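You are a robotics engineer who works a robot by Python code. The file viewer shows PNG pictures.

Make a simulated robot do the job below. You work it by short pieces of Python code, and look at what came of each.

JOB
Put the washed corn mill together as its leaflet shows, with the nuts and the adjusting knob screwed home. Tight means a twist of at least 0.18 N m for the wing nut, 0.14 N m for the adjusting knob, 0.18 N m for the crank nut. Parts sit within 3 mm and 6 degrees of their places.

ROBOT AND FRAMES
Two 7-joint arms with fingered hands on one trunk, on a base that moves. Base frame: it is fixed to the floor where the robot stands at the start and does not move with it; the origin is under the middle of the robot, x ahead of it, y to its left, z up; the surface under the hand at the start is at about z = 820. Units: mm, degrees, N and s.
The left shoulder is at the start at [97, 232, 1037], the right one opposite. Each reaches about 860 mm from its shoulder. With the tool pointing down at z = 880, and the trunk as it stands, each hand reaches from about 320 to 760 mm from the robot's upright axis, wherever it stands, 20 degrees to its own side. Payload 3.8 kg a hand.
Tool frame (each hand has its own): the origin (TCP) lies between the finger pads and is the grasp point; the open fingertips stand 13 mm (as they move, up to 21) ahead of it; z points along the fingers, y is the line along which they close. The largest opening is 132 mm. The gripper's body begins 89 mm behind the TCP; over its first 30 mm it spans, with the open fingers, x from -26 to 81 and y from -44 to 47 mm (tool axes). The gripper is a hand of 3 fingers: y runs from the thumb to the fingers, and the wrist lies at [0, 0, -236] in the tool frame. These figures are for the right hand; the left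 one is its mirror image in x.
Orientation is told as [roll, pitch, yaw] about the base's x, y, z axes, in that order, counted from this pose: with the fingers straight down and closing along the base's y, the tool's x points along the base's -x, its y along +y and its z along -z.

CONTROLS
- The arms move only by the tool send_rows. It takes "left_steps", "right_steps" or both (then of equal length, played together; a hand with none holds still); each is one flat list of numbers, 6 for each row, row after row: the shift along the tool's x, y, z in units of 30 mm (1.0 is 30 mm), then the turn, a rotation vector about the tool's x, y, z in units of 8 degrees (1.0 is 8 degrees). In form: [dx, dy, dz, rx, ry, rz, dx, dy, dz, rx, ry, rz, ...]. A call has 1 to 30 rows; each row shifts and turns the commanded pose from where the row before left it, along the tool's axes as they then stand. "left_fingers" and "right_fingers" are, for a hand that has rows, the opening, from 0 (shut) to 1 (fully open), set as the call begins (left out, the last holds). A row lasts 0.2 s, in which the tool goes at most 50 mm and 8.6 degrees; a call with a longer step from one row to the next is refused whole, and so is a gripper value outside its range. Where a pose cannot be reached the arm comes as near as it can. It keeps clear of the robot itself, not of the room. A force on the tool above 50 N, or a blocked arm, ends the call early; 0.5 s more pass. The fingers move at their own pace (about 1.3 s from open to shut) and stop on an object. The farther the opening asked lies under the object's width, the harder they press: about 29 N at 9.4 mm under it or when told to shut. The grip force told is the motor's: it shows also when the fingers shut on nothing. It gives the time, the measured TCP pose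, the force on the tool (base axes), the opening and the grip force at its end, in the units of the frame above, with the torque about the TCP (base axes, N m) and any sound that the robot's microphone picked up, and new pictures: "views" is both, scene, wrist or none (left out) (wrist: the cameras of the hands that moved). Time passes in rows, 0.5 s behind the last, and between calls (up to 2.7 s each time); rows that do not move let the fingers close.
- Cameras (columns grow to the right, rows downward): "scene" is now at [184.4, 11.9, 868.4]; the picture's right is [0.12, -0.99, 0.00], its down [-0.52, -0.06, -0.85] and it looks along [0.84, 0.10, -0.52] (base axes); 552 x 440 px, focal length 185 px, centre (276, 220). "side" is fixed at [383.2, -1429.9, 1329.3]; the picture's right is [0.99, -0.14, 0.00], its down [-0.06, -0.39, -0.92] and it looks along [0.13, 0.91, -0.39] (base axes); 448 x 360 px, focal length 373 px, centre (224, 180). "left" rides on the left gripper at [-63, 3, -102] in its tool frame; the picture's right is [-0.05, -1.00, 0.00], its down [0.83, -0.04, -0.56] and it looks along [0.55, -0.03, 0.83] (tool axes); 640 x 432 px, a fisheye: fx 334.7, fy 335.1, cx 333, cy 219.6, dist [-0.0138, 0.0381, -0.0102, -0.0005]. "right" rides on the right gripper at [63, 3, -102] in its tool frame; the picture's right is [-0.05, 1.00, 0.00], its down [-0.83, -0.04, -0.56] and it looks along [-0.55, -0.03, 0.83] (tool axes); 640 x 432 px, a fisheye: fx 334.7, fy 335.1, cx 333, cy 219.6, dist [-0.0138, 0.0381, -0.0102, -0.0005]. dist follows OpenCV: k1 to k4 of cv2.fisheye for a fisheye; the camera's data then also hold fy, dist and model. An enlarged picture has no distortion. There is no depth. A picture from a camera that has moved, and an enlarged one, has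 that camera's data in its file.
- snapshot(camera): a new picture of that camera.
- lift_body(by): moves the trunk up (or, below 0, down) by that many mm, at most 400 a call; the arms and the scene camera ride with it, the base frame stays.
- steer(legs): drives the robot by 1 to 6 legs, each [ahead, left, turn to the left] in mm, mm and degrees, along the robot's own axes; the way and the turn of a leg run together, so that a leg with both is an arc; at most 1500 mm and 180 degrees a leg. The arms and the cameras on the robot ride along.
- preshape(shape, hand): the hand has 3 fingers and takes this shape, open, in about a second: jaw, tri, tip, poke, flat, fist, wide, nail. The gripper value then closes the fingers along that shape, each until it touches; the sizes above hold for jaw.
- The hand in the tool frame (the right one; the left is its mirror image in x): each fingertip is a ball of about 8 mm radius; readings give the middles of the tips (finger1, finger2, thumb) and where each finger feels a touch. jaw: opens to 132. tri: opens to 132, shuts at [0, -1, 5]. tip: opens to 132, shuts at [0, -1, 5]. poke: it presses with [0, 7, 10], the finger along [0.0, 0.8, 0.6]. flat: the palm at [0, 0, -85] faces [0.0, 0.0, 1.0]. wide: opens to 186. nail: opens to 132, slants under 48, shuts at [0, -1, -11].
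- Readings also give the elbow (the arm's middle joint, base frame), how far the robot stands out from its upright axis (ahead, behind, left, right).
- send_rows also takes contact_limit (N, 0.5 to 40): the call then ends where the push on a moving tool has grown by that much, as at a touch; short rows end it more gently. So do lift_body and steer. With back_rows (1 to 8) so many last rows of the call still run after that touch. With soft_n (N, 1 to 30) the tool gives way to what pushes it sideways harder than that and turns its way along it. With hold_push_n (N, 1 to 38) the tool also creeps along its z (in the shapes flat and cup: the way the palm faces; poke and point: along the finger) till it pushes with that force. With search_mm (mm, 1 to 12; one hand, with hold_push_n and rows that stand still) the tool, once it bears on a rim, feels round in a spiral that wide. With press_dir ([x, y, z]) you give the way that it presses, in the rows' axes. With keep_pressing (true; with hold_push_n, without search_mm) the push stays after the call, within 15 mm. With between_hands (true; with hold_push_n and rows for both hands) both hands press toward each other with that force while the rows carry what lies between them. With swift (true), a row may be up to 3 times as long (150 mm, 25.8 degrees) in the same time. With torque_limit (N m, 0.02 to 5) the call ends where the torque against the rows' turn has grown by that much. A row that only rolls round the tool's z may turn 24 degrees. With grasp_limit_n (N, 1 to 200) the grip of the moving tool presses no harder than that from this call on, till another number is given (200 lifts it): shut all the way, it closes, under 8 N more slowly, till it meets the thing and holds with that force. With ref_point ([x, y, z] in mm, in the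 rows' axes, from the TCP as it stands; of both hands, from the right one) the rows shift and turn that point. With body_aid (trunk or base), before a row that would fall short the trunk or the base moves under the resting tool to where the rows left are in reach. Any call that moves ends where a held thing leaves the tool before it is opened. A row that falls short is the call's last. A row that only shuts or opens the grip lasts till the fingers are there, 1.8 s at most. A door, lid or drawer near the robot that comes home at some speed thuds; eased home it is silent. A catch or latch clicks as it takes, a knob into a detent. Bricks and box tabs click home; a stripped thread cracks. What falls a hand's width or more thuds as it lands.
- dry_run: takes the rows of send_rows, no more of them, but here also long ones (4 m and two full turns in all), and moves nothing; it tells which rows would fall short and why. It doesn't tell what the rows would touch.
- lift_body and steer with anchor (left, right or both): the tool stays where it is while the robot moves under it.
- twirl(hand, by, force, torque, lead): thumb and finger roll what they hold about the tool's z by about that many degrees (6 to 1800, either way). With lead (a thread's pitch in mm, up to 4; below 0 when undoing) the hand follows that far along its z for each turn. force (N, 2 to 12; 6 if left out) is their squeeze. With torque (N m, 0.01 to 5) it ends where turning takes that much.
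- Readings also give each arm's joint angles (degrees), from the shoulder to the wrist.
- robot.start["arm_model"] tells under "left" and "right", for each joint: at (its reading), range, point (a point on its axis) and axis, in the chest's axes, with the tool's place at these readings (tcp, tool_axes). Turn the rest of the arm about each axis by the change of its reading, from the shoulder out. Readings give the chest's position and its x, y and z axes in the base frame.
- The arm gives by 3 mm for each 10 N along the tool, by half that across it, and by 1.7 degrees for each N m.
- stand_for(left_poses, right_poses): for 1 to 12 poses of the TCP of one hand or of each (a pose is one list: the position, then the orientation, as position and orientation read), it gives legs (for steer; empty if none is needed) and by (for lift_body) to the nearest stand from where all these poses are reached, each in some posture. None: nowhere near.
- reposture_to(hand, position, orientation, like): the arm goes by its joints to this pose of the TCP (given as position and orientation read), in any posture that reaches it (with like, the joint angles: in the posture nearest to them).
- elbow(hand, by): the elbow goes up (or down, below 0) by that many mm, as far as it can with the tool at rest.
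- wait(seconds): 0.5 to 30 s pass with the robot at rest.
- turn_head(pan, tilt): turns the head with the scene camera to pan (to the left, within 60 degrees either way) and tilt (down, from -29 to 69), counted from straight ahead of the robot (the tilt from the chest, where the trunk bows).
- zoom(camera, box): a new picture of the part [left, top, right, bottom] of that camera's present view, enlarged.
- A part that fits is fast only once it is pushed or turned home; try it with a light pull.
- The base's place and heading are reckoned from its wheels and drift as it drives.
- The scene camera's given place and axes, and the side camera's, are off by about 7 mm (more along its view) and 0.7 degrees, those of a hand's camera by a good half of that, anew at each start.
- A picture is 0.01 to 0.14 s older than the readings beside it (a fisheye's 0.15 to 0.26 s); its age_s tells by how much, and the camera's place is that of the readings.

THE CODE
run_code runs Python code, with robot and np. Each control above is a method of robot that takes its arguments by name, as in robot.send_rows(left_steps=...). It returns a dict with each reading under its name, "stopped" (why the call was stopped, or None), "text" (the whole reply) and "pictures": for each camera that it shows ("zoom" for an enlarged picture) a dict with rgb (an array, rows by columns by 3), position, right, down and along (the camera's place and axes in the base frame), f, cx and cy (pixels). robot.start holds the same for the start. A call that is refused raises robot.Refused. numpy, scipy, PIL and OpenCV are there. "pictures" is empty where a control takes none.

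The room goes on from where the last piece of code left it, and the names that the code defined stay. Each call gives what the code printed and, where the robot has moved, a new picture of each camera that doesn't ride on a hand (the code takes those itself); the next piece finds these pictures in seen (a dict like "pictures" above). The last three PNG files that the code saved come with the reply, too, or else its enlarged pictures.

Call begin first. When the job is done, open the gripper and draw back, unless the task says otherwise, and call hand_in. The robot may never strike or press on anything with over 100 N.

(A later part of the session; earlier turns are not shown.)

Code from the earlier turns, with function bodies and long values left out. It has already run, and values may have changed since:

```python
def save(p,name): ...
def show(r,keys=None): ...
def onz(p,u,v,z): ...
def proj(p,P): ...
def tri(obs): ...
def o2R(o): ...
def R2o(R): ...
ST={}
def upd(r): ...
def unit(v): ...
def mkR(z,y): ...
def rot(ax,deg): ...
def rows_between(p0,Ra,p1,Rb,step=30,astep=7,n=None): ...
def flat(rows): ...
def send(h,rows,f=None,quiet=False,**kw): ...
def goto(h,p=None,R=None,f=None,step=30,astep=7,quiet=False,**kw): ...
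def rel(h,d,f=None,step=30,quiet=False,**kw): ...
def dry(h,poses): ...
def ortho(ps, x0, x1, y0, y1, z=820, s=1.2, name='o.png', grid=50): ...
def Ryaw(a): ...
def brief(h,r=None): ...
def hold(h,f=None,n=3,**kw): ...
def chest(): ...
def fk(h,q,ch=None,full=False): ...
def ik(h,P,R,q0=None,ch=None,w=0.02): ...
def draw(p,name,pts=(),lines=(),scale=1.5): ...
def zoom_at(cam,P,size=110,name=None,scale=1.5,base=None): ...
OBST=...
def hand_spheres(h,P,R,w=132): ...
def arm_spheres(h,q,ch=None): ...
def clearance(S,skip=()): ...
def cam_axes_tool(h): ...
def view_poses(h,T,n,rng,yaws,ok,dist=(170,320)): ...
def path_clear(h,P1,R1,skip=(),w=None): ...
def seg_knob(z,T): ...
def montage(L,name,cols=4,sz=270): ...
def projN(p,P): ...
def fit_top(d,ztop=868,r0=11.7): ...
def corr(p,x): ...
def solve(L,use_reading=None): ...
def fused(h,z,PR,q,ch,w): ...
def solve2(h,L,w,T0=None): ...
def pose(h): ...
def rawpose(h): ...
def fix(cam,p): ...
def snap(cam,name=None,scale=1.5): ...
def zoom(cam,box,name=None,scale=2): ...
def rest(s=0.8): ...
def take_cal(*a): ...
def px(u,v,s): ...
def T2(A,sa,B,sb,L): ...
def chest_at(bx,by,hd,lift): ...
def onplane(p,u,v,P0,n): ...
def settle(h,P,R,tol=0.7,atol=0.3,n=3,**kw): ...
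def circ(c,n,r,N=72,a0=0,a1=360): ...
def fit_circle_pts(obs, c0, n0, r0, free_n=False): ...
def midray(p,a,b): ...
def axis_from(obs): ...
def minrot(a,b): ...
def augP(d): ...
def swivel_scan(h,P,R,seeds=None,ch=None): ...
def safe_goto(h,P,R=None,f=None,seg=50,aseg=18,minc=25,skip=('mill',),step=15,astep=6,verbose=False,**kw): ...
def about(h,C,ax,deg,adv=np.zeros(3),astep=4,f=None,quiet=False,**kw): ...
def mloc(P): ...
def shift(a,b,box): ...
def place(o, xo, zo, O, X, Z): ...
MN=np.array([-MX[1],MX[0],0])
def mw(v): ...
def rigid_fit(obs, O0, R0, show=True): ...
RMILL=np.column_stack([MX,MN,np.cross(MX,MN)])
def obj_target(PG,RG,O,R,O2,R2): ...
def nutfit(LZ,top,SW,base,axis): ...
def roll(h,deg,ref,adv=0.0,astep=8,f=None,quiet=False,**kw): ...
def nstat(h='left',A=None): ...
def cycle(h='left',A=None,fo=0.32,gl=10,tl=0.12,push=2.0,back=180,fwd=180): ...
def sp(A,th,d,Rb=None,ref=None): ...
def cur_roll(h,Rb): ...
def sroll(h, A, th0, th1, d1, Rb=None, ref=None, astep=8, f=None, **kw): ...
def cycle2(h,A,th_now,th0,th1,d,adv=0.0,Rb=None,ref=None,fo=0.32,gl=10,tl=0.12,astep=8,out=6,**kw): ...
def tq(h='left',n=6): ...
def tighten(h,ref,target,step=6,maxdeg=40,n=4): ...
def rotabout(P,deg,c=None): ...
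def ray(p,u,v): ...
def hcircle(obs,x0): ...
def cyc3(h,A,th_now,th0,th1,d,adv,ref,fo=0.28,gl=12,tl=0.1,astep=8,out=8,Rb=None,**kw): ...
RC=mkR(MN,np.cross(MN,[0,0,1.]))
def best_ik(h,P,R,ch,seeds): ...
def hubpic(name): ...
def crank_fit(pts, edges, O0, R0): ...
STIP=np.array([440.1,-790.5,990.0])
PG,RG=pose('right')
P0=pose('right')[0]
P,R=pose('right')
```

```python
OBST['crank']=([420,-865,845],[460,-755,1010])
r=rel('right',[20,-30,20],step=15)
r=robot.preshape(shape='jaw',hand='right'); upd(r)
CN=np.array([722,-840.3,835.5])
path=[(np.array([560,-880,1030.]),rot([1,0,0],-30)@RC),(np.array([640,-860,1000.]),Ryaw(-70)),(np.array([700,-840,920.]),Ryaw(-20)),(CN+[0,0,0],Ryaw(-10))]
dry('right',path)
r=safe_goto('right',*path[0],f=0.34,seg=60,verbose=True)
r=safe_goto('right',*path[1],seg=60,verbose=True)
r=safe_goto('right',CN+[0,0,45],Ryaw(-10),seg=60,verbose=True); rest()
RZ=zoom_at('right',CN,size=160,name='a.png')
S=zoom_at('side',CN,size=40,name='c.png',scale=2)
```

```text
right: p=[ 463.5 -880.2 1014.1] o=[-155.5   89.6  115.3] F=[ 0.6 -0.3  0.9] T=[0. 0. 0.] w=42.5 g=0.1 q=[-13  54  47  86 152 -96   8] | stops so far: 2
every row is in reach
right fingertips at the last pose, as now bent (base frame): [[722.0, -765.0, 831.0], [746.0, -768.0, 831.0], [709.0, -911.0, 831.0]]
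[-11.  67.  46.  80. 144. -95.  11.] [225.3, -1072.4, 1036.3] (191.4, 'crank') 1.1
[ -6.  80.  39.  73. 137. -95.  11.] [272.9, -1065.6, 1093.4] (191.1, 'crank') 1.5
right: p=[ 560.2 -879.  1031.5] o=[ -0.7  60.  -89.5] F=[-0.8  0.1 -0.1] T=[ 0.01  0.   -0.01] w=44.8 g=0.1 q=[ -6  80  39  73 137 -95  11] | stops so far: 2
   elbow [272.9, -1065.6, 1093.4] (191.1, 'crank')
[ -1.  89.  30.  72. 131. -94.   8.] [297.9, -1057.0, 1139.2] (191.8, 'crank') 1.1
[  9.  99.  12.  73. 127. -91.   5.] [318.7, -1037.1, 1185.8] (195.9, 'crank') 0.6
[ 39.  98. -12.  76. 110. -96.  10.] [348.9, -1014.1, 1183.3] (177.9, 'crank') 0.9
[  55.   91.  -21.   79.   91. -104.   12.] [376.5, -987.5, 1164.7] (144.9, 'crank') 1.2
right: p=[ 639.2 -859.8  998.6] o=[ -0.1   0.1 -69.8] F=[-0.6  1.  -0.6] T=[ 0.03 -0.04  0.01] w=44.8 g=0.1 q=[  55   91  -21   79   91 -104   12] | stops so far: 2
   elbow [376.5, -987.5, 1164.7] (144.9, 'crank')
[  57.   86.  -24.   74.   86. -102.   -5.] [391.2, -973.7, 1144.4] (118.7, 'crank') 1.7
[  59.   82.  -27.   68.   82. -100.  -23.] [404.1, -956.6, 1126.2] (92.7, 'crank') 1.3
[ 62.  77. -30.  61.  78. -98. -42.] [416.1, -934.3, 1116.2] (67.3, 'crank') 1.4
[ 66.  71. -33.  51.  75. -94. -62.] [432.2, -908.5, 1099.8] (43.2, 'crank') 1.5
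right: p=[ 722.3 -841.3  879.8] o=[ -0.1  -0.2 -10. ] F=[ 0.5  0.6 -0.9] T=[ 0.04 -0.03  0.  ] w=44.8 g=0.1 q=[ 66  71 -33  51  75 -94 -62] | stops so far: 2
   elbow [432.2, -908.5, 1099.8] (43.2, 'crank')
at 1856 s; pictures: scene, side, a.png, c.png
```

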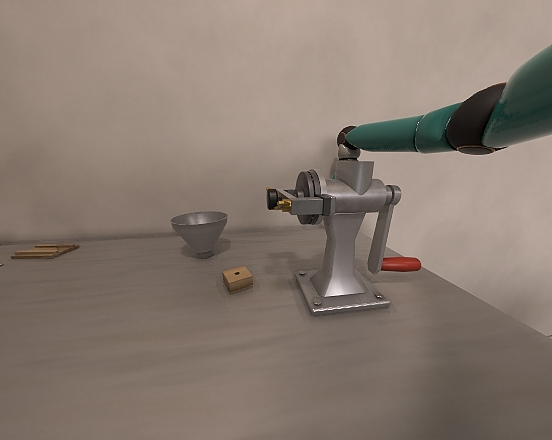

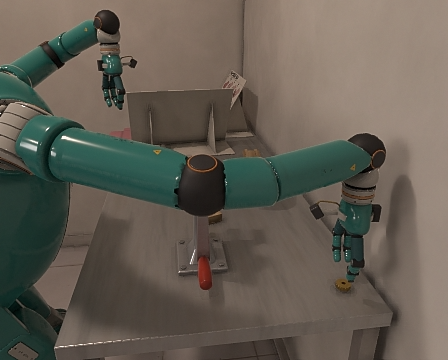

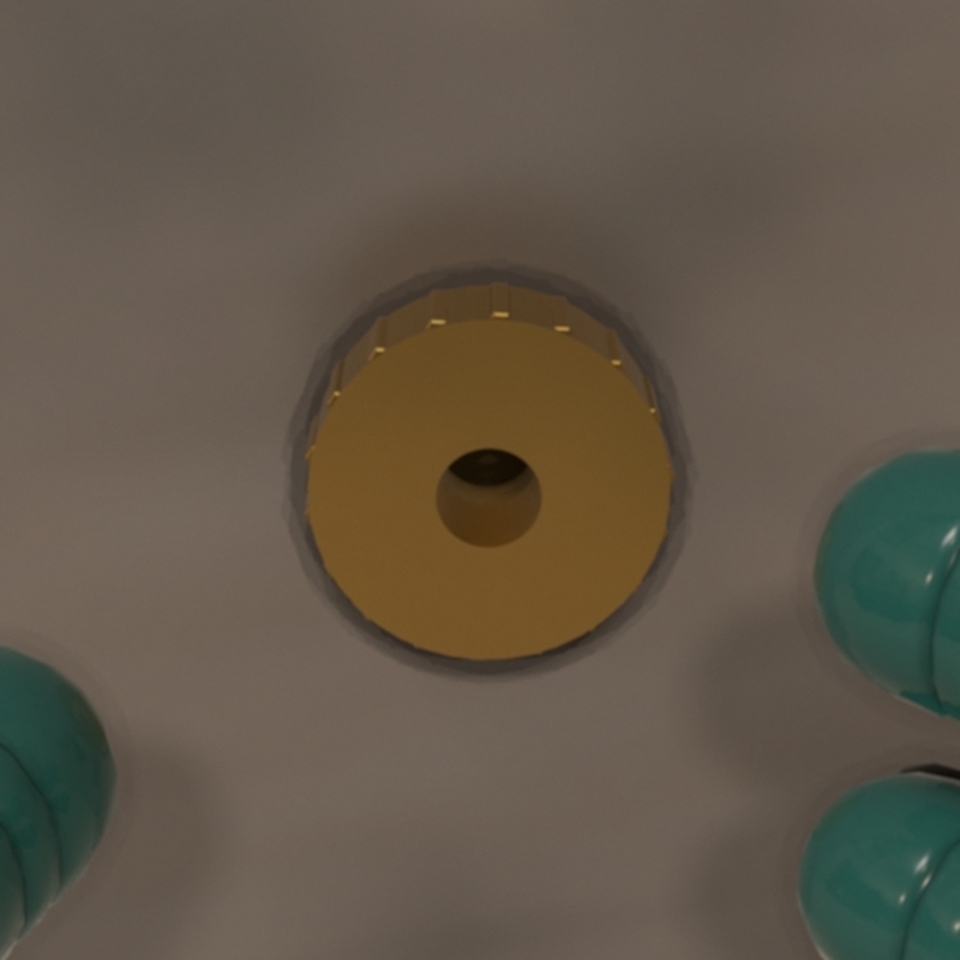

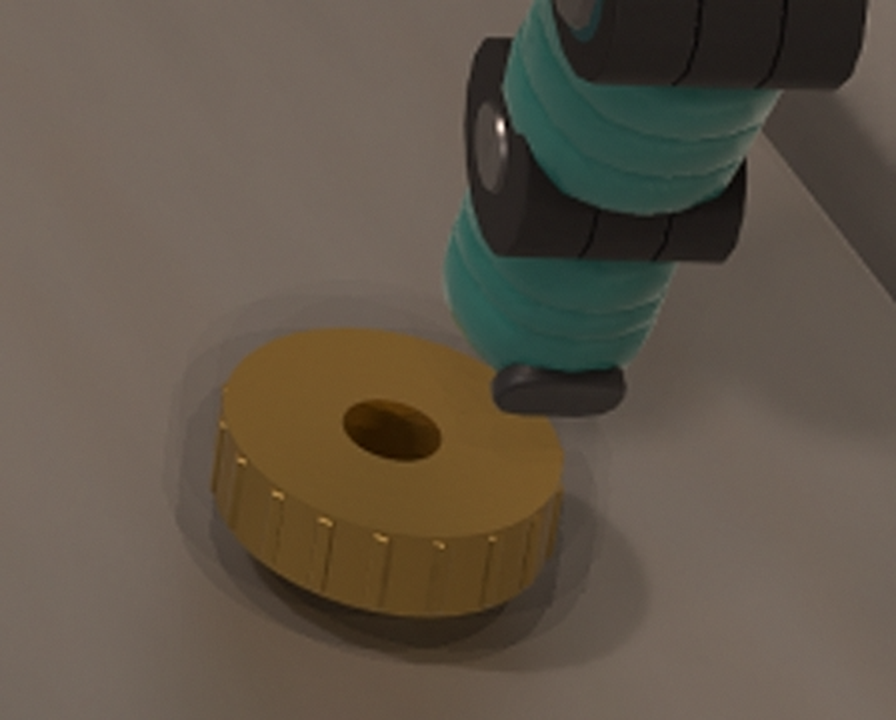

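```python
C=onz(RZ,*px(489,497,1.5),834.7); print(C, np.linalg.norm(onz(RZ,*px(307,490,1.5),834.7)-onz(RZ,*px(671,490,1.5),834.7)))
r=robot.elbow(hand='right',by=40); upd(r); print(r['right_elbow']); rest(0.5)
RN=Ryaw(-10); PN=np.array([C[0],C[1],835.0])-RN@np.array([0.2,1.0,0])
r=goto('right',PN+[0,0,18],RN,step=6,contact_limit=4); settle('right',PN+[0,0,18],RN,tol=0.6)
r=goto('right',PN,RN,step=2,contact_limit=3); rest(0.5); print(pose('right')[0]-PN,ST['right_mean force'],ST.get('right_touch'))
r=hold('right',n=5,hold_push_n=1); rest(0.5); print(pose('right')[0]-PN,ST['right_mean force'])
r=hold('right',f=0.0,n=8,grasp_limit_n=8); rest(0.5); print(pose('right')[0]-PN,ST['right_mean force'],ST['right_fingertips'])
P,R=pose('right'); RZ0=zoom_at('right',P,size=220,name='a.png')
r=rel('right',[0,0,24],step=6); r=hold('right',f=0.0,n=3,grasp_limit_n=12); rest(0.5)
P,R=pose('right'); RZ=zoom_at('right',P,size=220,name='b.png')
```

```text
[ 722.54 -839.38  834.7 ] 30.100656987551154
[430.3, -912.0, 1134.5]
right: p=[ 722.7 -840.   852.5] o=[ -0.1   0.5 -10.2] F=[-0.5 -0.3 -0.4] T=[-0.05  0.    0.  ] w=44.8 g=0.1 q=[ 74  75 -59  50  92 -83 -61] | stops so far: 2
err [ 1.24  0.98 -0.73] [-0.09 -0.09 -0.21]
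right: p=[ 721.4 -841.9  835.2] o=[ 0.3 -0.2 -9.8] F=[-0.1  0.2  0.3] T=[0.03 0.01 0.01] w=44.8 g=0.0 q=[ 73  75 -62  50  94 -80 -61] | stops so far: 2
[-1.1   0.05  0.4 ] [-0.01, -0.17, -0.29] [[7.2, 13.1, -4.0], [-8.5, 14.7, -8.0], [-0.7, -17.2, -10.7]]
right: p=[ 721.5 -842.   835.1] o=[ 0.2 -0.2 -9.9] F=[ 0.5 -0.2  1.5] T=[-0.05  0.    0.02] w=44.8 g=0.0 q=[ 73  75 -62  50  94 -80 -61] | right_touch: [-, [-10.0, 30.1, 14.1], [1.5, -35.2, 14.1]] | stops so far: 2
[-1.02 -0.65  0.44] [0.82, -0.66, 2.04]
right: p=[ 721.4 -842.1  835.1] o=[ 0.2 -0.2 -9.9] F=[-0.3  0.4  2.1] T=[-0.05  0.    0.01] w=23.5 g=7.5 q=[ 73  75 -62  50  94 -80 -61] | right_touch: [[7.8, 13.7, 4.6], [-8.6, 14.0, 6.3], [0.0, -14.5, 6.1]] | stops so far: 2
[-1.37 -1.04 -0.08] [-0.15, -0.56, 2.33] [[12.4, 18.9, 4.5], [-12.1, 18.3, 5.4], [0.3, -19.8, 4.5]]
right: p=[ 720.8 -840.4  858.5] o=[ 0.3 -0.2 -9.9] F=[-0.3 -0.1 -0.4] T=[ 0.    0.   -0.01] w=23.2 g=8.6 q=[ 75  76 -61  51  94 -82 -61] | right_touch: [[8.0, 13.6, 4.7], [-9.1, 13.9, 4.6], [-0.1, -12.9, 3.5]] | stops so far: 2
right: p=[ 720.9 -840.2  858.3] o=[ 0.3 -0.2 -9.9] F=[ 0.3  0.1 -0.2] T=[-0.01 -0.02  0.01] w=22.6 g=12.1 q=[ 75  76 -61  51  94 -82 -61] | right_touch: [[7.0, 14.2, 4.7], [-8.5, 14.2, 4.9], [-0.3, -12.5, 4.8]] | stops so far: 2
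at 1869 s; pictures: scene, side, a.png, b.png
```

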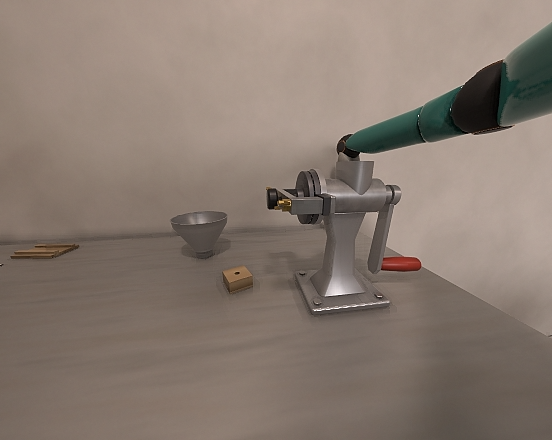

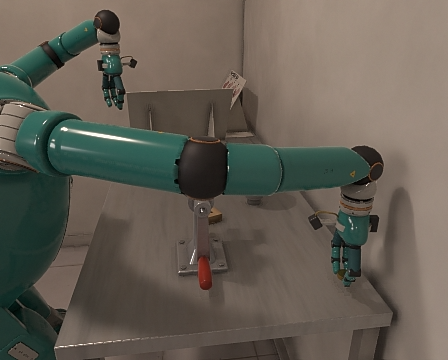

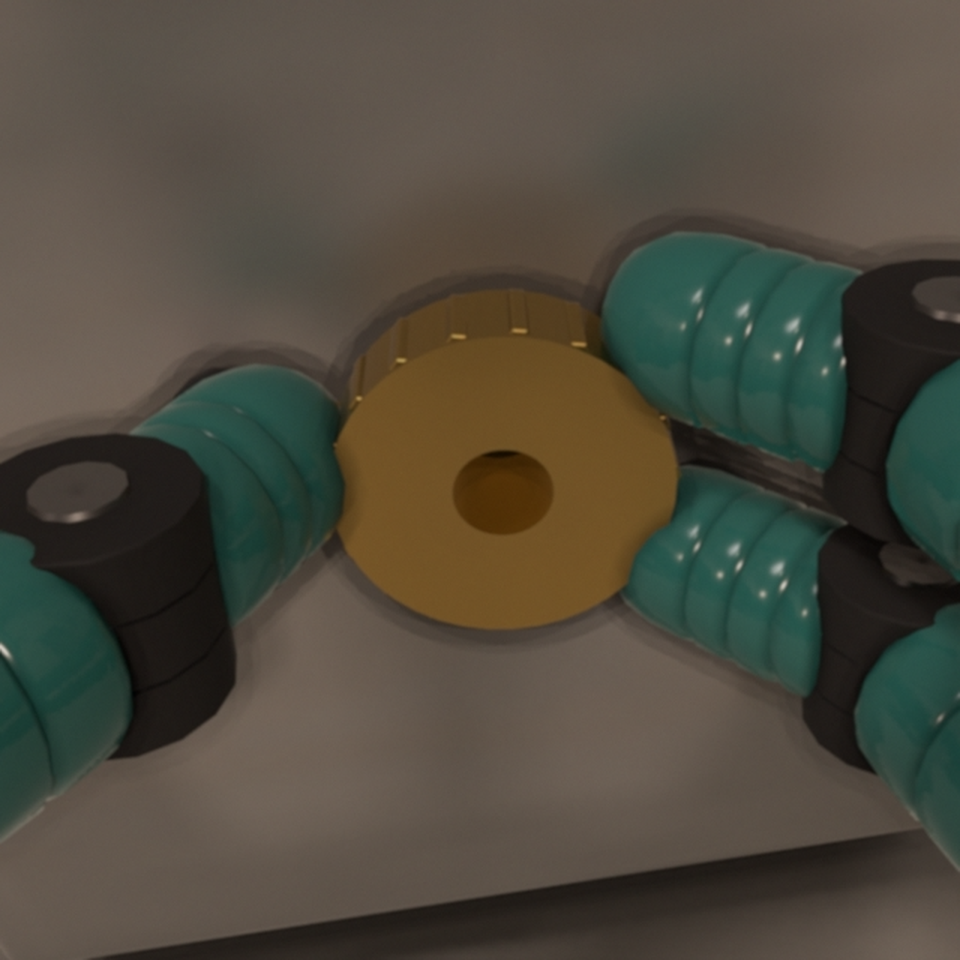

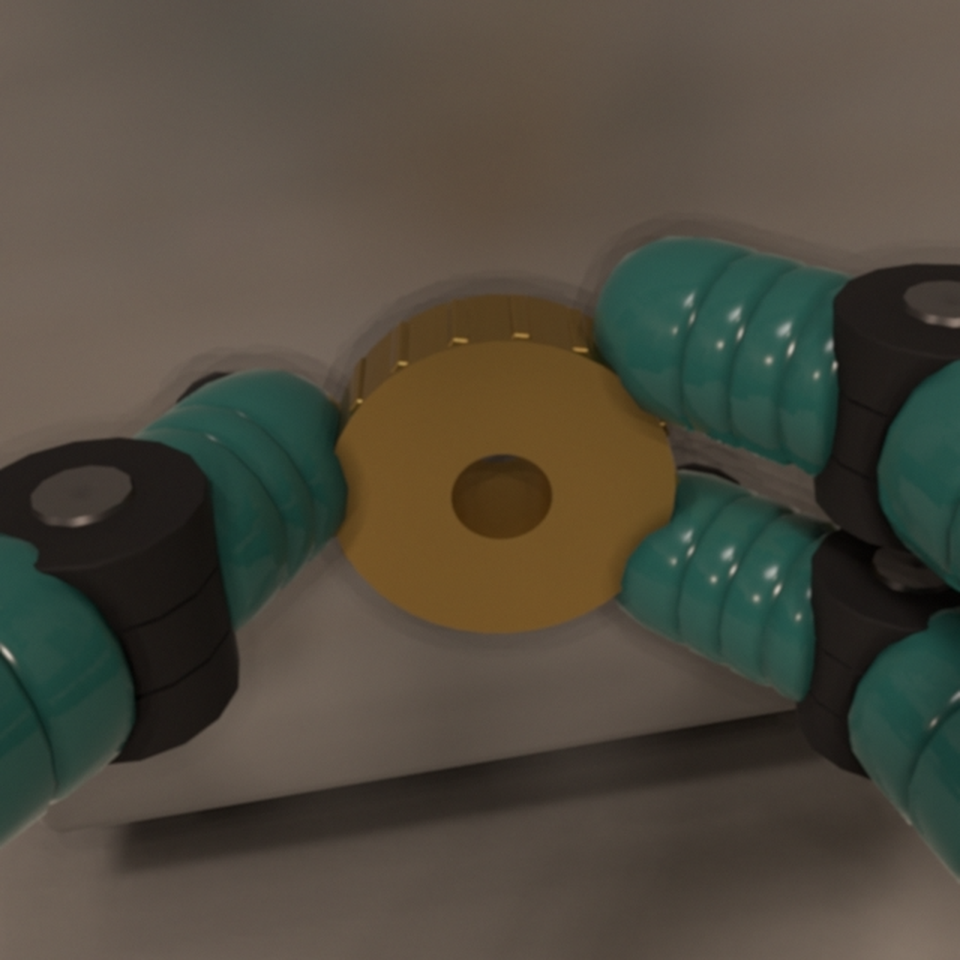

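```python
print(pose('right'))
```

```text
(array([ 722.05, -840.52,  858.62]), array([[-0.99,  0.17,  0.  ],
       [ 0.17,  0.99,  0.  ],
       [-0.  ,  0.01, -1.  ]]))
at 1869 s; pictures: none, as the robot has not moved
```

```python
a=snap('right','a.png'); b=snap('scene','b.png',scale=2); c=snap('side','c.png',scale=2)
print({k:v for k,v in ST.items() if k not in ('pictures','text')})
```

```text
{'stopped': None, 'clock': 1869.3, 'left_position': [210.7, -204.5, 1090.0], 'left_orientation': [-0.1, -0.2, 29.1], 'left_force': [-0.5, -1.1, 0.4], 'left_mean force': [-0.08, 0.31, 0.31], 'left_ft_torque': [0.04, -0.01, -0.03], 'left_gripper_width': 38.6, 'left_grip_force': 0.2, 'left_shape': 'jaw', 'left_fingertips': [[-11.8, 26.9, 4.8], [11.8, 28.0, 5.6], [0.5, -29.6, 4.0]], 'left_joint angles': [99.4, 78.9, -46.2, 120.4, -66.2, 107.9, -18.0], 'left_elbow': [-11.9, -35.5, 1224.1], 'right_position': [720.8, -840.2, 858.2], 'right_orientation': [0.3, -0.2, -9.9], 'right_force': [-0.2, 0.0, -0.5], 'right_mean force': [-0.24, -0.24, -0.3], 'right_ft_torque': [-0.01, -0.01, 0.01], 'right_gripper_width': 22.6, 'right_grip_force': 11.7, 'right_shape': 'jaw', 'right_fingertips': [[12.4, 18.9, 4.5], [-11.7, 18.4, 5.5], [-0.2, -18.9, 3.7]], 'right_joint angles': [74.8, 76.4, -61.1, 51.2, 93.9, -82.4, -60.9], 'right_elbow': [432.6, -909.8, 1128.7], 'trunk travel left (down, up)': [-438.0, 44.0], 'robot x, y, heading': [-20.6, -581.0, 27.4], 'stands out': [589.0, 280.0, 551.0, 628.0], 'chest position': [-3.5, -574.5, 1143.3], 'chest axes': [[0.8448, 0.4411, -0.303], [-0.4628, 0.8865, 0.0], [0.2686, 0.1402, 0.953]], 'head pan, tilt': [-35.0, 15.0], "right joints allow a turn about the tool's z of": [230.0, -110.0], "left joints allow a turn about the tool's z of": [150.0, -190.0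], 'cut short': 'leg 1', 'left_touch': [[-9.1, 13.6, 5.3], [9.3, 14.8, 5.2], [1.1, -12.8, 4.7]], 'stopped in row 5 (left hand)': "the force on the tool changed by as much as was asked; the commanded pose now lies on the row's line, as far along as the tool got", 'stopped in row 18 (left hand)': "the force on the tool changed by as much as was asked; the commanded pose now lies on the row's line, as far along as the tool got", 'right_touch': [[7.2, 14.4, 5.0], [-8.5, 13.7, 5.4], [0.2, -12.2, 4.0]], 'stopped in row 16 (left hand)': 'the torque grew by the amount asked; the commanded pose is now the measured one', 'heard': 'thud', 'stopped in row 11 (right hand)': "the force on the tool changed by as much as was asked; the commanded pose now lies on the row's line, as far along as the tool got", 'stopped in row 7 (left hand)': "the force on the tool changed by as much as was asked; the commanded pose now lies on the row's line, as far along as the tool got", 'stopped in row 10 (left hand)': "the force on the tool changed by as much as was asked; the commanded pose now lies on the row's line, as far along as the tool got", 'stopped in row 9 (left hand)': "the force on the tool changed by as much as was asked; the commanded pose now lies on the row's line, as far along as the tool got", 'stopped in row 11 (left hand)': "the force on the tool changed by as much as was asked; the commanded pose now lies on the row's line, as far along as the tool got", 'stops so far': 2, 'stopped in leg 1': "the robot was blocked (the scanner: something stands in the base's way); the commanded pose is now the measured one", 'stopped in row 17 (left hand)': "the force on the tool changed by as much as was asked; the commanded pose now lies on the row's line, as far along as the tool got", 'stopped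 in row 8 (left hand)': "the force on the tool changed by as much as was asked; the commanded pose now lies on the row's line, as far along as the tool got", 'stopped in row 25 (left hand)': 'the torque grew by the amount asked; the commanded pose is now the measured one', 'stopped in row 6 (left hand)': 'the torque grew by the amount asked; the commanded pose is now the measured one', 'stopped in row 4 (left hand)': 'the torque grew by the amount asked; the commanded pose is now the measured one', 'stopped in row 3 (left hand)': 'the torque grew by the amount asked; the commanded pose is now the measured one', 'right hand out of reach, approached as far as the arm can': 'row 1 (row 1: the arm is stretched; short by 11.0 mm and 0.0 degrees)', 'stopped in row 9 (right hand)': "the force on the tool changed by as much as was asked; the commanded pose now lies on the row's line, as far along as the tool got", 'the left forearm leant on something, up to 30 N': '', 'stopped in row 20 (left hand)': 'the arm was blocked; the commanded pose is now the measured one'}
at 1869 s; pictures: a.png, b.png, c.png
```

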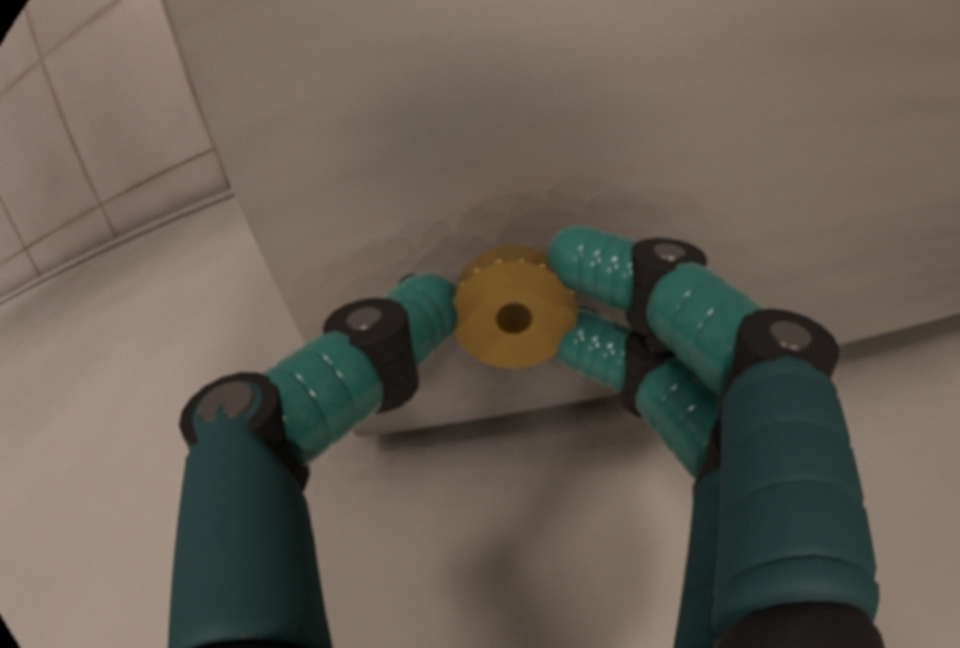

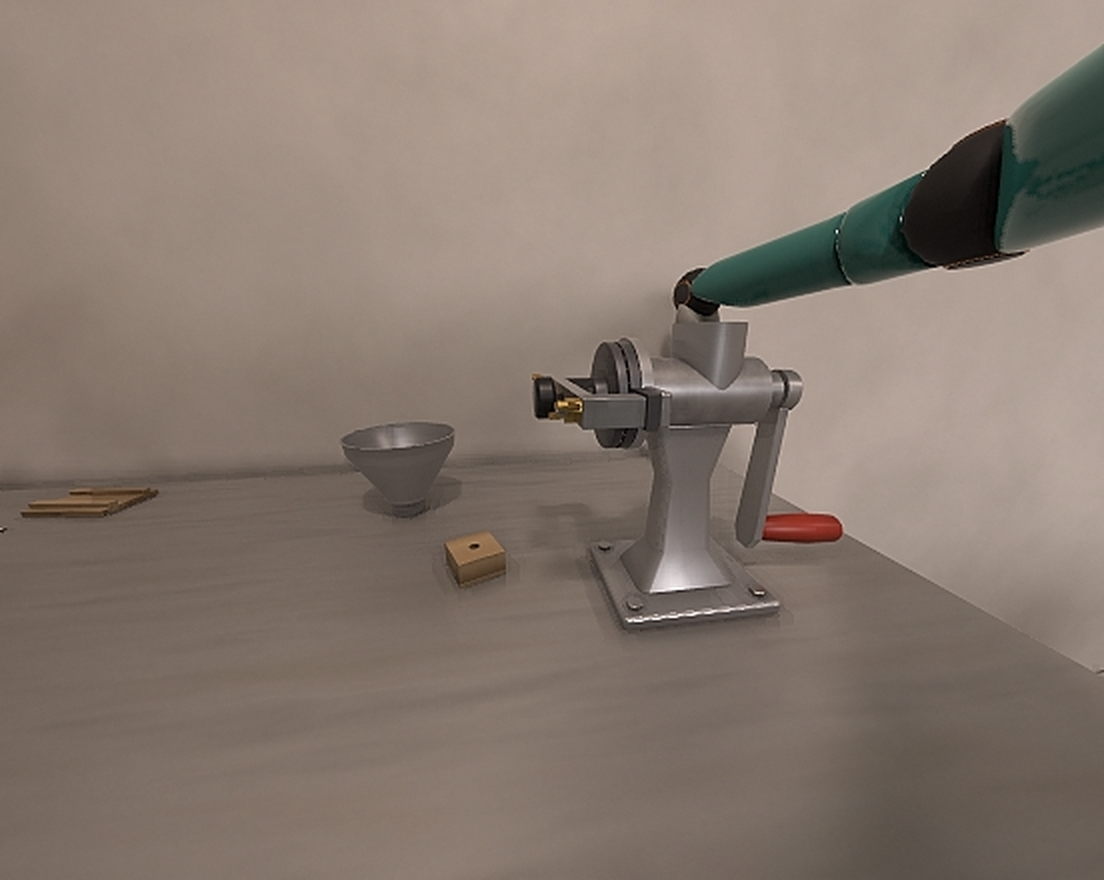

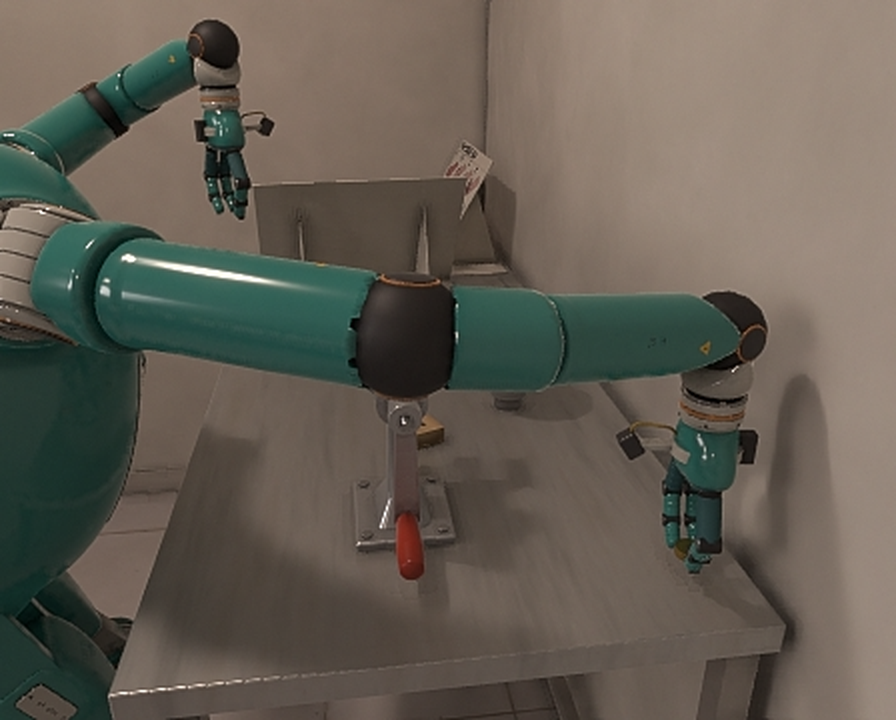

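```python
print(RC.round(3))
dry('right',[((715,-842,920),Ryaw(-15)),((640,-860,1000),Ryaw(-70)),((560,-880,1030),rot([1,0,0],-30)@RC),((442,-860,992),RC)])
ok=safe_goto('right',(715,-842,920),Ryaw(-15),verbose=True)
if ok: ok=safe_goto('right',(640,-860,1000),Ryaw(-70),verbose=True)
if ok: ok=safe_goto('right',(560,-880,1030),rot([1,0,0],-30)@RC,verbose=True)
a=snap('right','a.png')
```

```text
[[ 0.    1.   -0.02]
 [-0.    0.02  1.  ]
 [ 1.    0.    0.  ]]
every row is in reach
right fingertips at the last pose, as now bent (base frame): [[461.0, -855.0, 1004.0], [461.0, -855.0, 980.0], [423.0, -857.0, 992.0]]
[ 77.  79. -60.  53.  94. -86. -58.] [427.9, -919.1, 1146.1] (87.2, 'crank') 1.2
[ 79.  81. -59.  56.  93. -90. -54.] [429.5, -922.0, 1157.3] (101.3, 'crank') 1.6
right: p=[ 713.1 -843.6  920.3] o=[ -0.1   0.1 -14.7] F=[-0.4 -0.4 -1.6] T=[-0.01  0.03  0.03] w=22.6 g=12.5 q=[ 79  81 -59  56  93 -90 -54] | right_touch: [[7.6, 13.7, 5.2], [-8.3, 14.2, 5.0], [0.2, -12.5, 4.2]] | stops so far: 2
   elbow [429.5, -922.0, 1157.3] (101.3, 'crank')
[ 78.  86. -58.  64.  95. -90. -37.] [413.7, -943.0, 1170.4] (122.0, 'crank') 0.7
[ 81.  92. -62.  70.  99. -90. -21.] [395.3, -962.1, 1190.2] (147.7, 'crank') 2.2
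[ 80.  96. -61.  76. 101. -91.  -4.] [384.8, -975.6, 1204.2] (164.0, 'crank') 2.7
[ 80.  99. -60.  81. 102. -92.  11.] [370.9, -987.5, 1216.3] (176.1, 'mill') 3.2
right: p=[ 638.9 -858.6  997.6] o=[  0.   -0.1 -69.8] F=[ 0.5 -0.6 -0.4] T=[ 0.01 -0.02  0.02] w=22.5 g=11.9 q=[ 80  99 -60  81 102 -92  11] | right_touch: [[7.3, 13.9, 4.8], [-8.9, 13.6, 5.1], [1.5, -13.2, 4.3]] | stops so far: 2
   elbow [370.9, -987.5, 1216.3] (176.1, 'mill')
[ 75. 106. -59.  78. 121. -87.   6.] [341.2, -1006.4, 1229.0] (192.8, 'mill') 2.3
[ 69. 112. -64.  75. 142. -82.  -4.] [318.1, -1020.9, 1242.5] (207.7, 'mill') 3.1
[ 64. 116. -72.  75. 164. -80. -14.] [296.6, -1029.7, 1250.9] (219.1, 'mill') 2.4
[ 134.  122. -135.   73.  165.  -85.  -12.] [276.2, -1050.7, 1207.8] (218.8, 'crank') 1.0
right: p=[ 562.1 -880.  1030.6] o=[ -1.7  60.1 -90.8] F=[-0.5  0.1 -0.4] T=[-0.01  0.    0.01] w=22.5 g=12.0 q=[ 134  122 -135   73  165  -85  -12] | right_touch: [[7.9, 14.4, 5.1], [-8.5, 14.0, 5.3], [0.9, -12.7, 3.8]] | stops so far: 2
   elbow [276.2, -1050.7, 1207.8] (218.8, 'crank')
at 1880 s; pictures: scene, side, a.png
```

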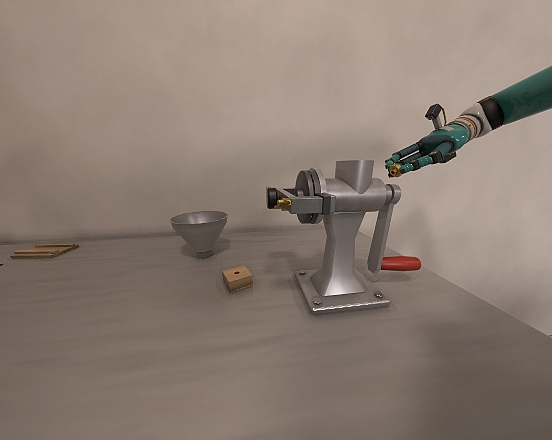

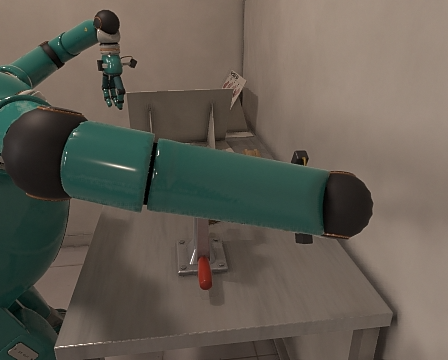

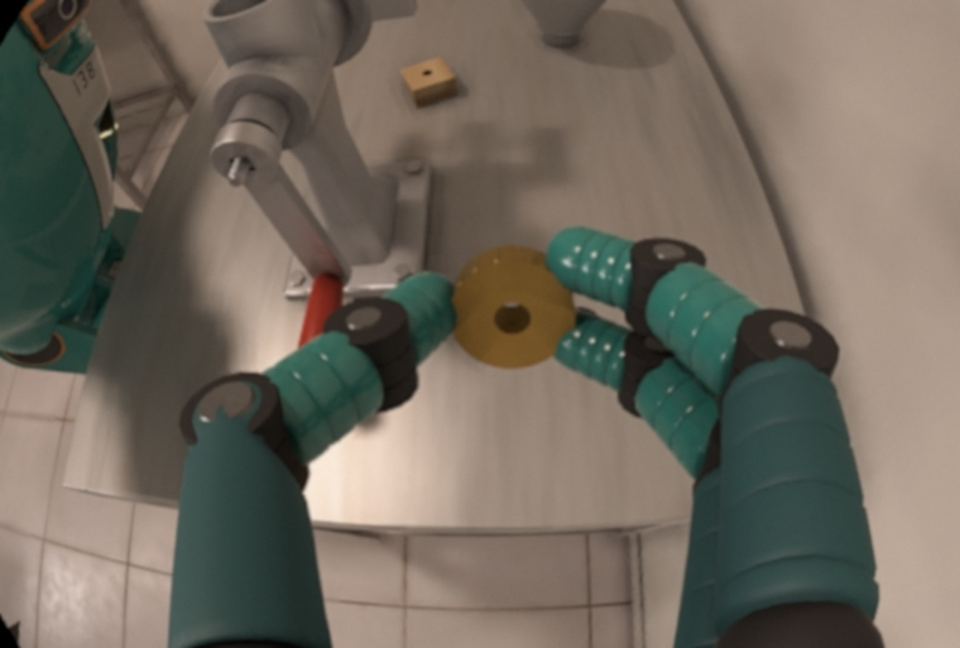

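```python
print([ (j['range']) for j in robot.start['arm_model']['right']['joints']] if 'joints' in robot.start['arm_model']['right'] else robot.start['arm_model']['right'])
ok=safe_goto('right',(442,-862,992),RC,verbose=True)
print(ST["right joints allow a turn about the tool's z of"])
a=snap('right','a.png')
```

```text
{'at': [110.83, 70.96, -38.37, 121.6, 114.02, -115.16, -6.74], 'range': [[-66.0, 170.0], [-23.0, 147.0], [-147.0, 147.0], [2.0, 144.0], [-164.0, 164.0], [-115.0, 115.0], [-172.0, 172.0]], 'point': [[20.0, -173.9, 0.0], [39.1, -234.7, 26.4], [92.5, -303.3, 68.9], [222.7, -444.8, 190.5], [227.4, -367.5, 253.3], [201.4, -185.5, 338.0], [229.8, -185.6, 290.9]], 'axis': [[0.0, -0.9553, 0.2955], [0.3556, -0.2762, -0.8929], [0.5524, -0.7085, 0.4392], [-0.8119, -0.3377, 0.4763], [-0.1283, 0.899, 0.4187], [0.8507, -0.1172, 0.5124], [0.5159, -0.0004, -0.8567]], 'slides': [False, False, False, False, False, False, False], 'tcp': [323.3, -185.6, 135.5], 'tool_axes': [[-0.8567, -0.0001, -0.5159], [0.0001, 1.0, -0.0004], [0.5159, -0.0004, -0.8567]]}
[ 141.  133. -140.   80.  165.  -85.  -12.] [237.4, -1069.0, 1167.4] (205.1, 'crank') 2.1
[ 146.  143. -142.   85.  165.  -87.  -14.] [196.5, -1076.1, 1118.3] (194.0, 'crank') 1.2
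[ 147.  146. -144.   86.  165.  -89.  -14.] [189.1, -1074.9, 1103.3] (190.6, 'crank') 29.1
HALT (190.6, 'crank') 29.116665827851307 None
right: p=[ 469.9 -866.5  998.9] o=[ -0.1  83.  -88.7] F=[ 0.   0.8 -0.6] T=[ 0.03 -0.01 -0.03] w=22.6 g=11.4 q=[ 147  146 -144   86  165  -89  -14] | right_touch: [[6.6, 14.3, 4.2], [-8.6, 13.8, 5.0], [1.0, -12.3, 4.0]] | right hand out of reach, approached as far as the arm can: row 2 (row 2: joint 2, 3, 5 at its end (1 is at the shoulder); short by 14.0 mm and 3.0 degrees) | stops so far: 2
[189.1, -1074.9, 1103.3]
[180.0, -150.0]
at 1883 s; pictures: scene, side, a.png
```

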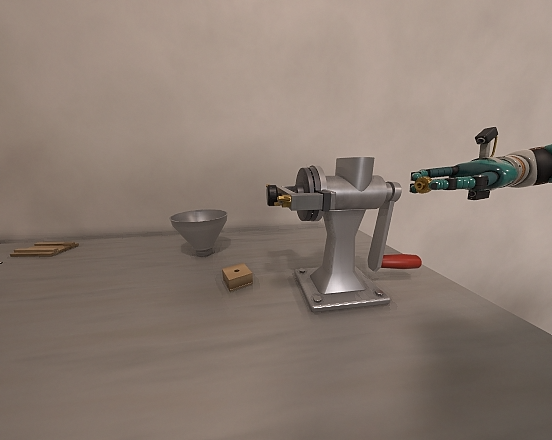

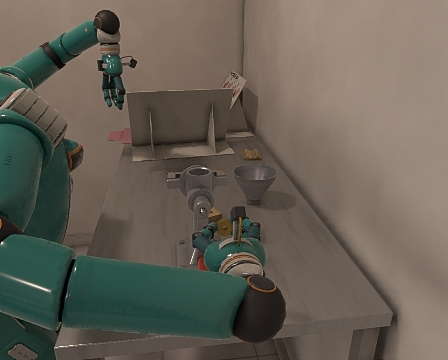

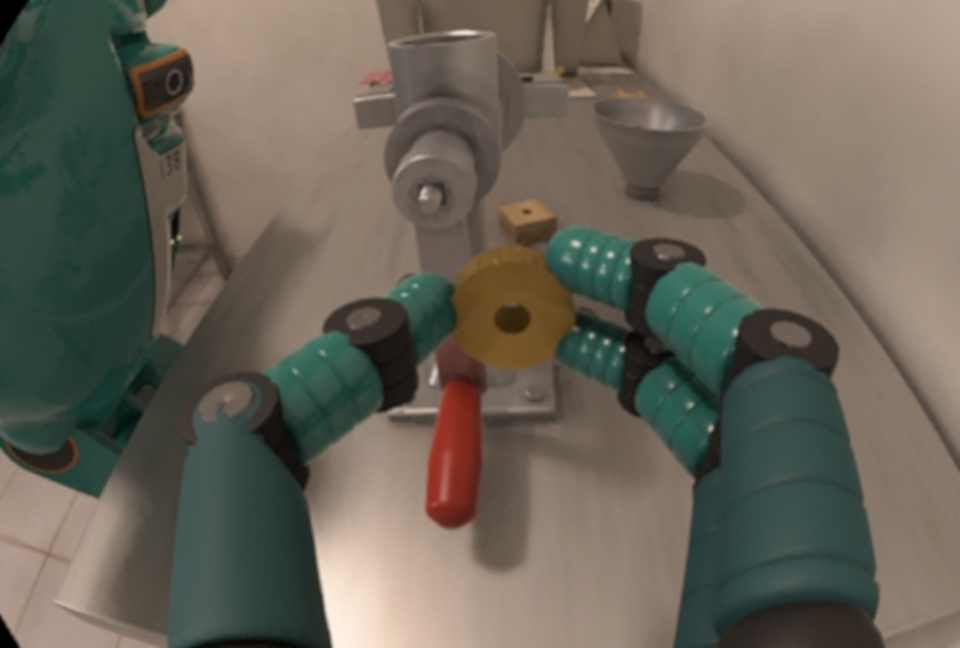

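```python
r=hold('right',n=2)
print(pose('right')[0])
R1=rot([1,0,0],-30)@RC
for P,R in [((560,-880,1030),R1),((600,-900,1080),R1),((620,-880,1080),rot([1,0,0],-45)@RC)]:
    qa,ea=ik('right',np.array(P,float),R,[134,122,-135,73,165,-85,-12])
    qb,eb=ik('right',np.array(P,float),R,[-15,60,46,80,149,-91,8])
    print(P,qa.round(),round(ea,1),qb.round(),round(eb,1))
    for t in np.linspace(0,1,7):
        q=qa+(qb-qa)*t; p,Rr=fk('right',q); print('   ',p.round(),clearance(arm_spheres('right',q)),clearance([(p,40)]))
```

```text
right: p=[ 469.8 -866.6  998.9] o=[ -0.1  82.9 -88.9] F=[-1.  -0.9  0.5] T=[-0.01  0.   -0.03] w=22.6 g=11.8 q=[ 147  146 -144   86  165  -88  -14] | right_touch: [[7.3, 13.6, 4.1], [-9.4, 14.6, 4.8], [0.8, -13.4, 4.1]] | stops so far: 2
[ 470.16 -866.02  998.96]
(560, -880, 1030) [ 141.  125. -137.   74.  160.  -86.   -8.] 0.0 [ -5.  79.  40.  73. 136. -96.  13.] 0.0
    [ 560. -880. 1030.] (215.1, 'crank') (63.1, 'crank')
    [ 581. -859. 1077.] (217.4, 'crank') (97.9, 'crank')
    [ 592. -808. 1086.] (199.7, 'mill') (95.4, 'mill')
    [ 591. -761. 1069.] (178.6, 'mill') (84.2, 'mill')
    [ 584. -749. 1046.] (150.9, 'crank') (73.7, 'mill')
    [ 576. -787. 1030.] (142.9, 'crank') (67.6, 'mill')
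    [ 560. -880. 1030.] (189.8, 'crank') (63.1, 'crank')
(600, -900, 1080) [ 153.  116. -147.   57.  164.  -95.   -8.] 3.4 [  11.   89.   26.   54.  140. -104.    9.] 0.0
    [ 598. -899. 1080.] (212.0, 'mill') (118.9, 'crank')
    [ 611. -885. 1117.] (206.9, 'mill') (146.4, 'crank')
    [ 622. -853. 1129.] (194.7, 'mill') (140.0, 'wall')
    [ 626. -825. 1121.] (179.4, 'wall') (135.5, 'wall')
    [ 624. -817. 1103.] (170.5, 'mill') (132.7, 'mill')
    [ 617. -841. 1086.] (160.9, 'crank') (128.9, 'mill')
    [ 600. -900. 1080.] (178.5, 'crank') (120.4, 'crank')
(620, -880, 1080) [ 119.  110. -110.   61.  153.  -92.   -0.] 0.0 [  22.   97.   10.   58.  134. -100.   12.] 0.0
    [ 620. -880. 1080.] (203.4, 'mill') (135.3, 'crank')
    [ 627. -866. 1089.] (196.6, 'mill') (135.2, 'wall')
    [ 631. -853. 1091.] (189.4, 'mill') (131.1, 'wall')
    [ 632. -844. 1089.] (183.4, 'mill') (129.8, 'wall')
    [ 631. -845. 1084.] (180.0, 'crank') (131.2, 'wall')
    [ 627. -856. 1080.] (178.2, 'crank') (135.2, 'wall')
    [ 620. -880. 1080.] (181.4, 'crank') (135.3, 'crank')
at 1884 s; pictures: scene, side
```

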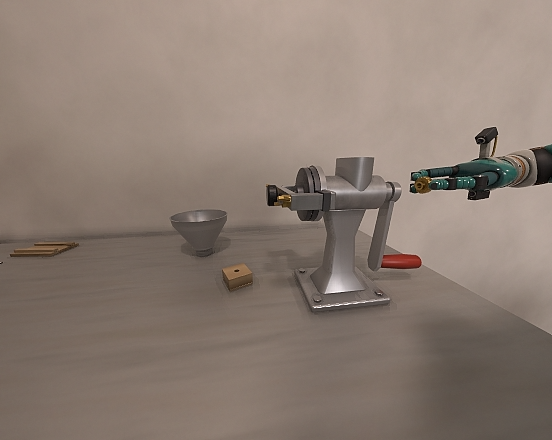

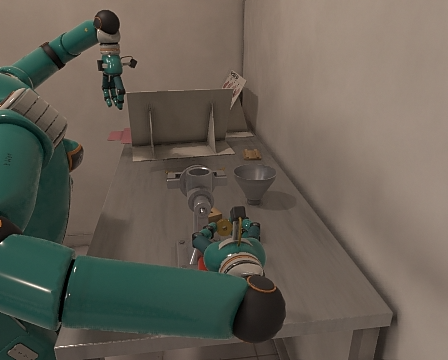

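```python
R2=rot([1,0,0],-45)@RC
goto('right',(560,-880,1030),R1,step=12,astep=4); rest(0.5); print(pose('right')[0])
goto('right',(620,-880,1080),R2,step=12,astep=4); rest(0.5); print(pose('right')[0])
P,R=pose('right')
qb,eb=ik('right',P,R,[5,88,28,60,134,-98,12]); print(qb.round(),eb)
if np.linalg.norm(P-np.array([620,-880,1080]))<45:
    r=robot.reposture_to(hand='right',position=[float(x) for x in P],orientation=[float(x) for x in R2o(R)],like=[float(x) for x in qb]); upd(r); brief('right',r)
```

```text
right: p=[ 559.  -879.3 1032. ] o=[ -0.9  60.1 -89.8] F=[ 0.3 -0.1 -0.3] T=[-0.04 -0.01  0.01] w=22.6 g=11.7 q=[ 144  126 -137   74  158  -87   -6] | right_touch: [[7.0, 13.6, 3.8], [-9.3, 14.5, 5.7], [1.2, -13.5, 4.3]] | stops so far: 2
[ 558.77 -880.12 1031.74]
right: p=[ 620.4 -879.9 1080. ] o=[ -1.   45.2 -89.9] F=[ 0.2 -0.1 -1. ] T=[ 0.03 -0.01  0.01] w=22.4 g=12.0 q=[ 148  109 -142   59  155  -91   -3] | right_touch: [[6.5, 14.0, 3.9], [-7.3, 13.8, 5.2], [1.4, -13.2, 3.6]] | stops so far: 2
[ 620.68 -880.04 1078.8 ]
[  24.   96.    8.   57.  134. -100.   11.] 0.0032094257674530457
right: p=[ 620.9 -880.2 1078.2] o=[ -0.9  45.3 -89.5] F=[-0.6  0.6 -0.4] T=[0.   0.02 0.03] w=22.3 g=11.7 q=[  26   95    8   57  132 -101   11] | right_touch: [[6.8, 15.1, 3.9], [-8.5, 14.0, 4.9], [1.4, -12.1, 3.7]] | stops so far: 2
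at 1894 s; pictures: scene, side
```

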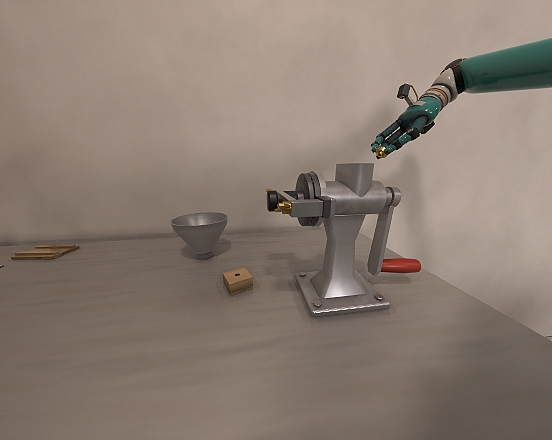

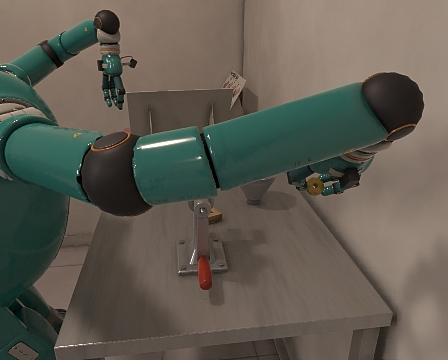

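```python
ok=safe_goto('right',(560,-880,1030),R1,verbose=True)
if ok: ok=safe_goto('right',(442,-862,992),RC,verbose=True)
print(ST["right joints allow a turn about the tool's z of"])
rest(0.8)
a=snap('right','a.png'); b=zoom_at('scene',np.array([441,-810,990.]),size=90,name='b.png')
```

```text
[  3.  88.  30.  66. 134. -97.  12.] [301.4, -1053.2, 1134.6] (192.9, 'crank') 1.8
[ -4.  78.  38.  73. 135. -96.  12.] [269.3, -1066.8, 1088.8] (190.5, 'crank') 1.0
right: p=[ 559.2 -879.7 1029.9] o=[ -0.8  59.9 -90.3] F=[ 0.9  0.4 -0.6] T=[-0.03  0.   -0.02] w=22.3 g=12.1 q=[ -4  78  38  73 135 -96  12] | right_touch: [[6.1, 14.3, 3.9], [-8.4, 14.4, 4.7], [1.7, -12.3, 4.2]] | stops so far: 2
   elbow [269.3, -1066.8, 1088.8] (190.5, 'crank')
[ -9.  68.  44.  80. 138. -95.  13.] [229.1, -1072.9, 1045.0] (186.1, 'crank') 0.7
[-11.  58.  46.  86. 142. -94.  11.] [187.1, -1067.8, 1002.7] (167.7, 'table') 1.2
[-13.  48.  47.  91. 146. -95.   9.] [154.1, -1050.0, 964.8] (130.0, 'table') 0.4
right: p=[ 442.2 -863.1  991.6] o=[-93.5  89.7 177.5] F=[-0.6  0.1 -0.8] T=[0.02 0.   0.  ] w=22.3 g=12.0 q=[-13  48  47  91 146 -95   9] | right_touch: [[7.1, 16.0, 3.9], [-7.9, 13.2, 5.5], [1.0, -11.5, 3.7]] | stops so far: 2
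   elbow [154.1, -1050.0, 964.8] (130.0, 'table')
[180.0, -200.0]
at 1900 s; pictures: scene, side, a.png, b.png
```

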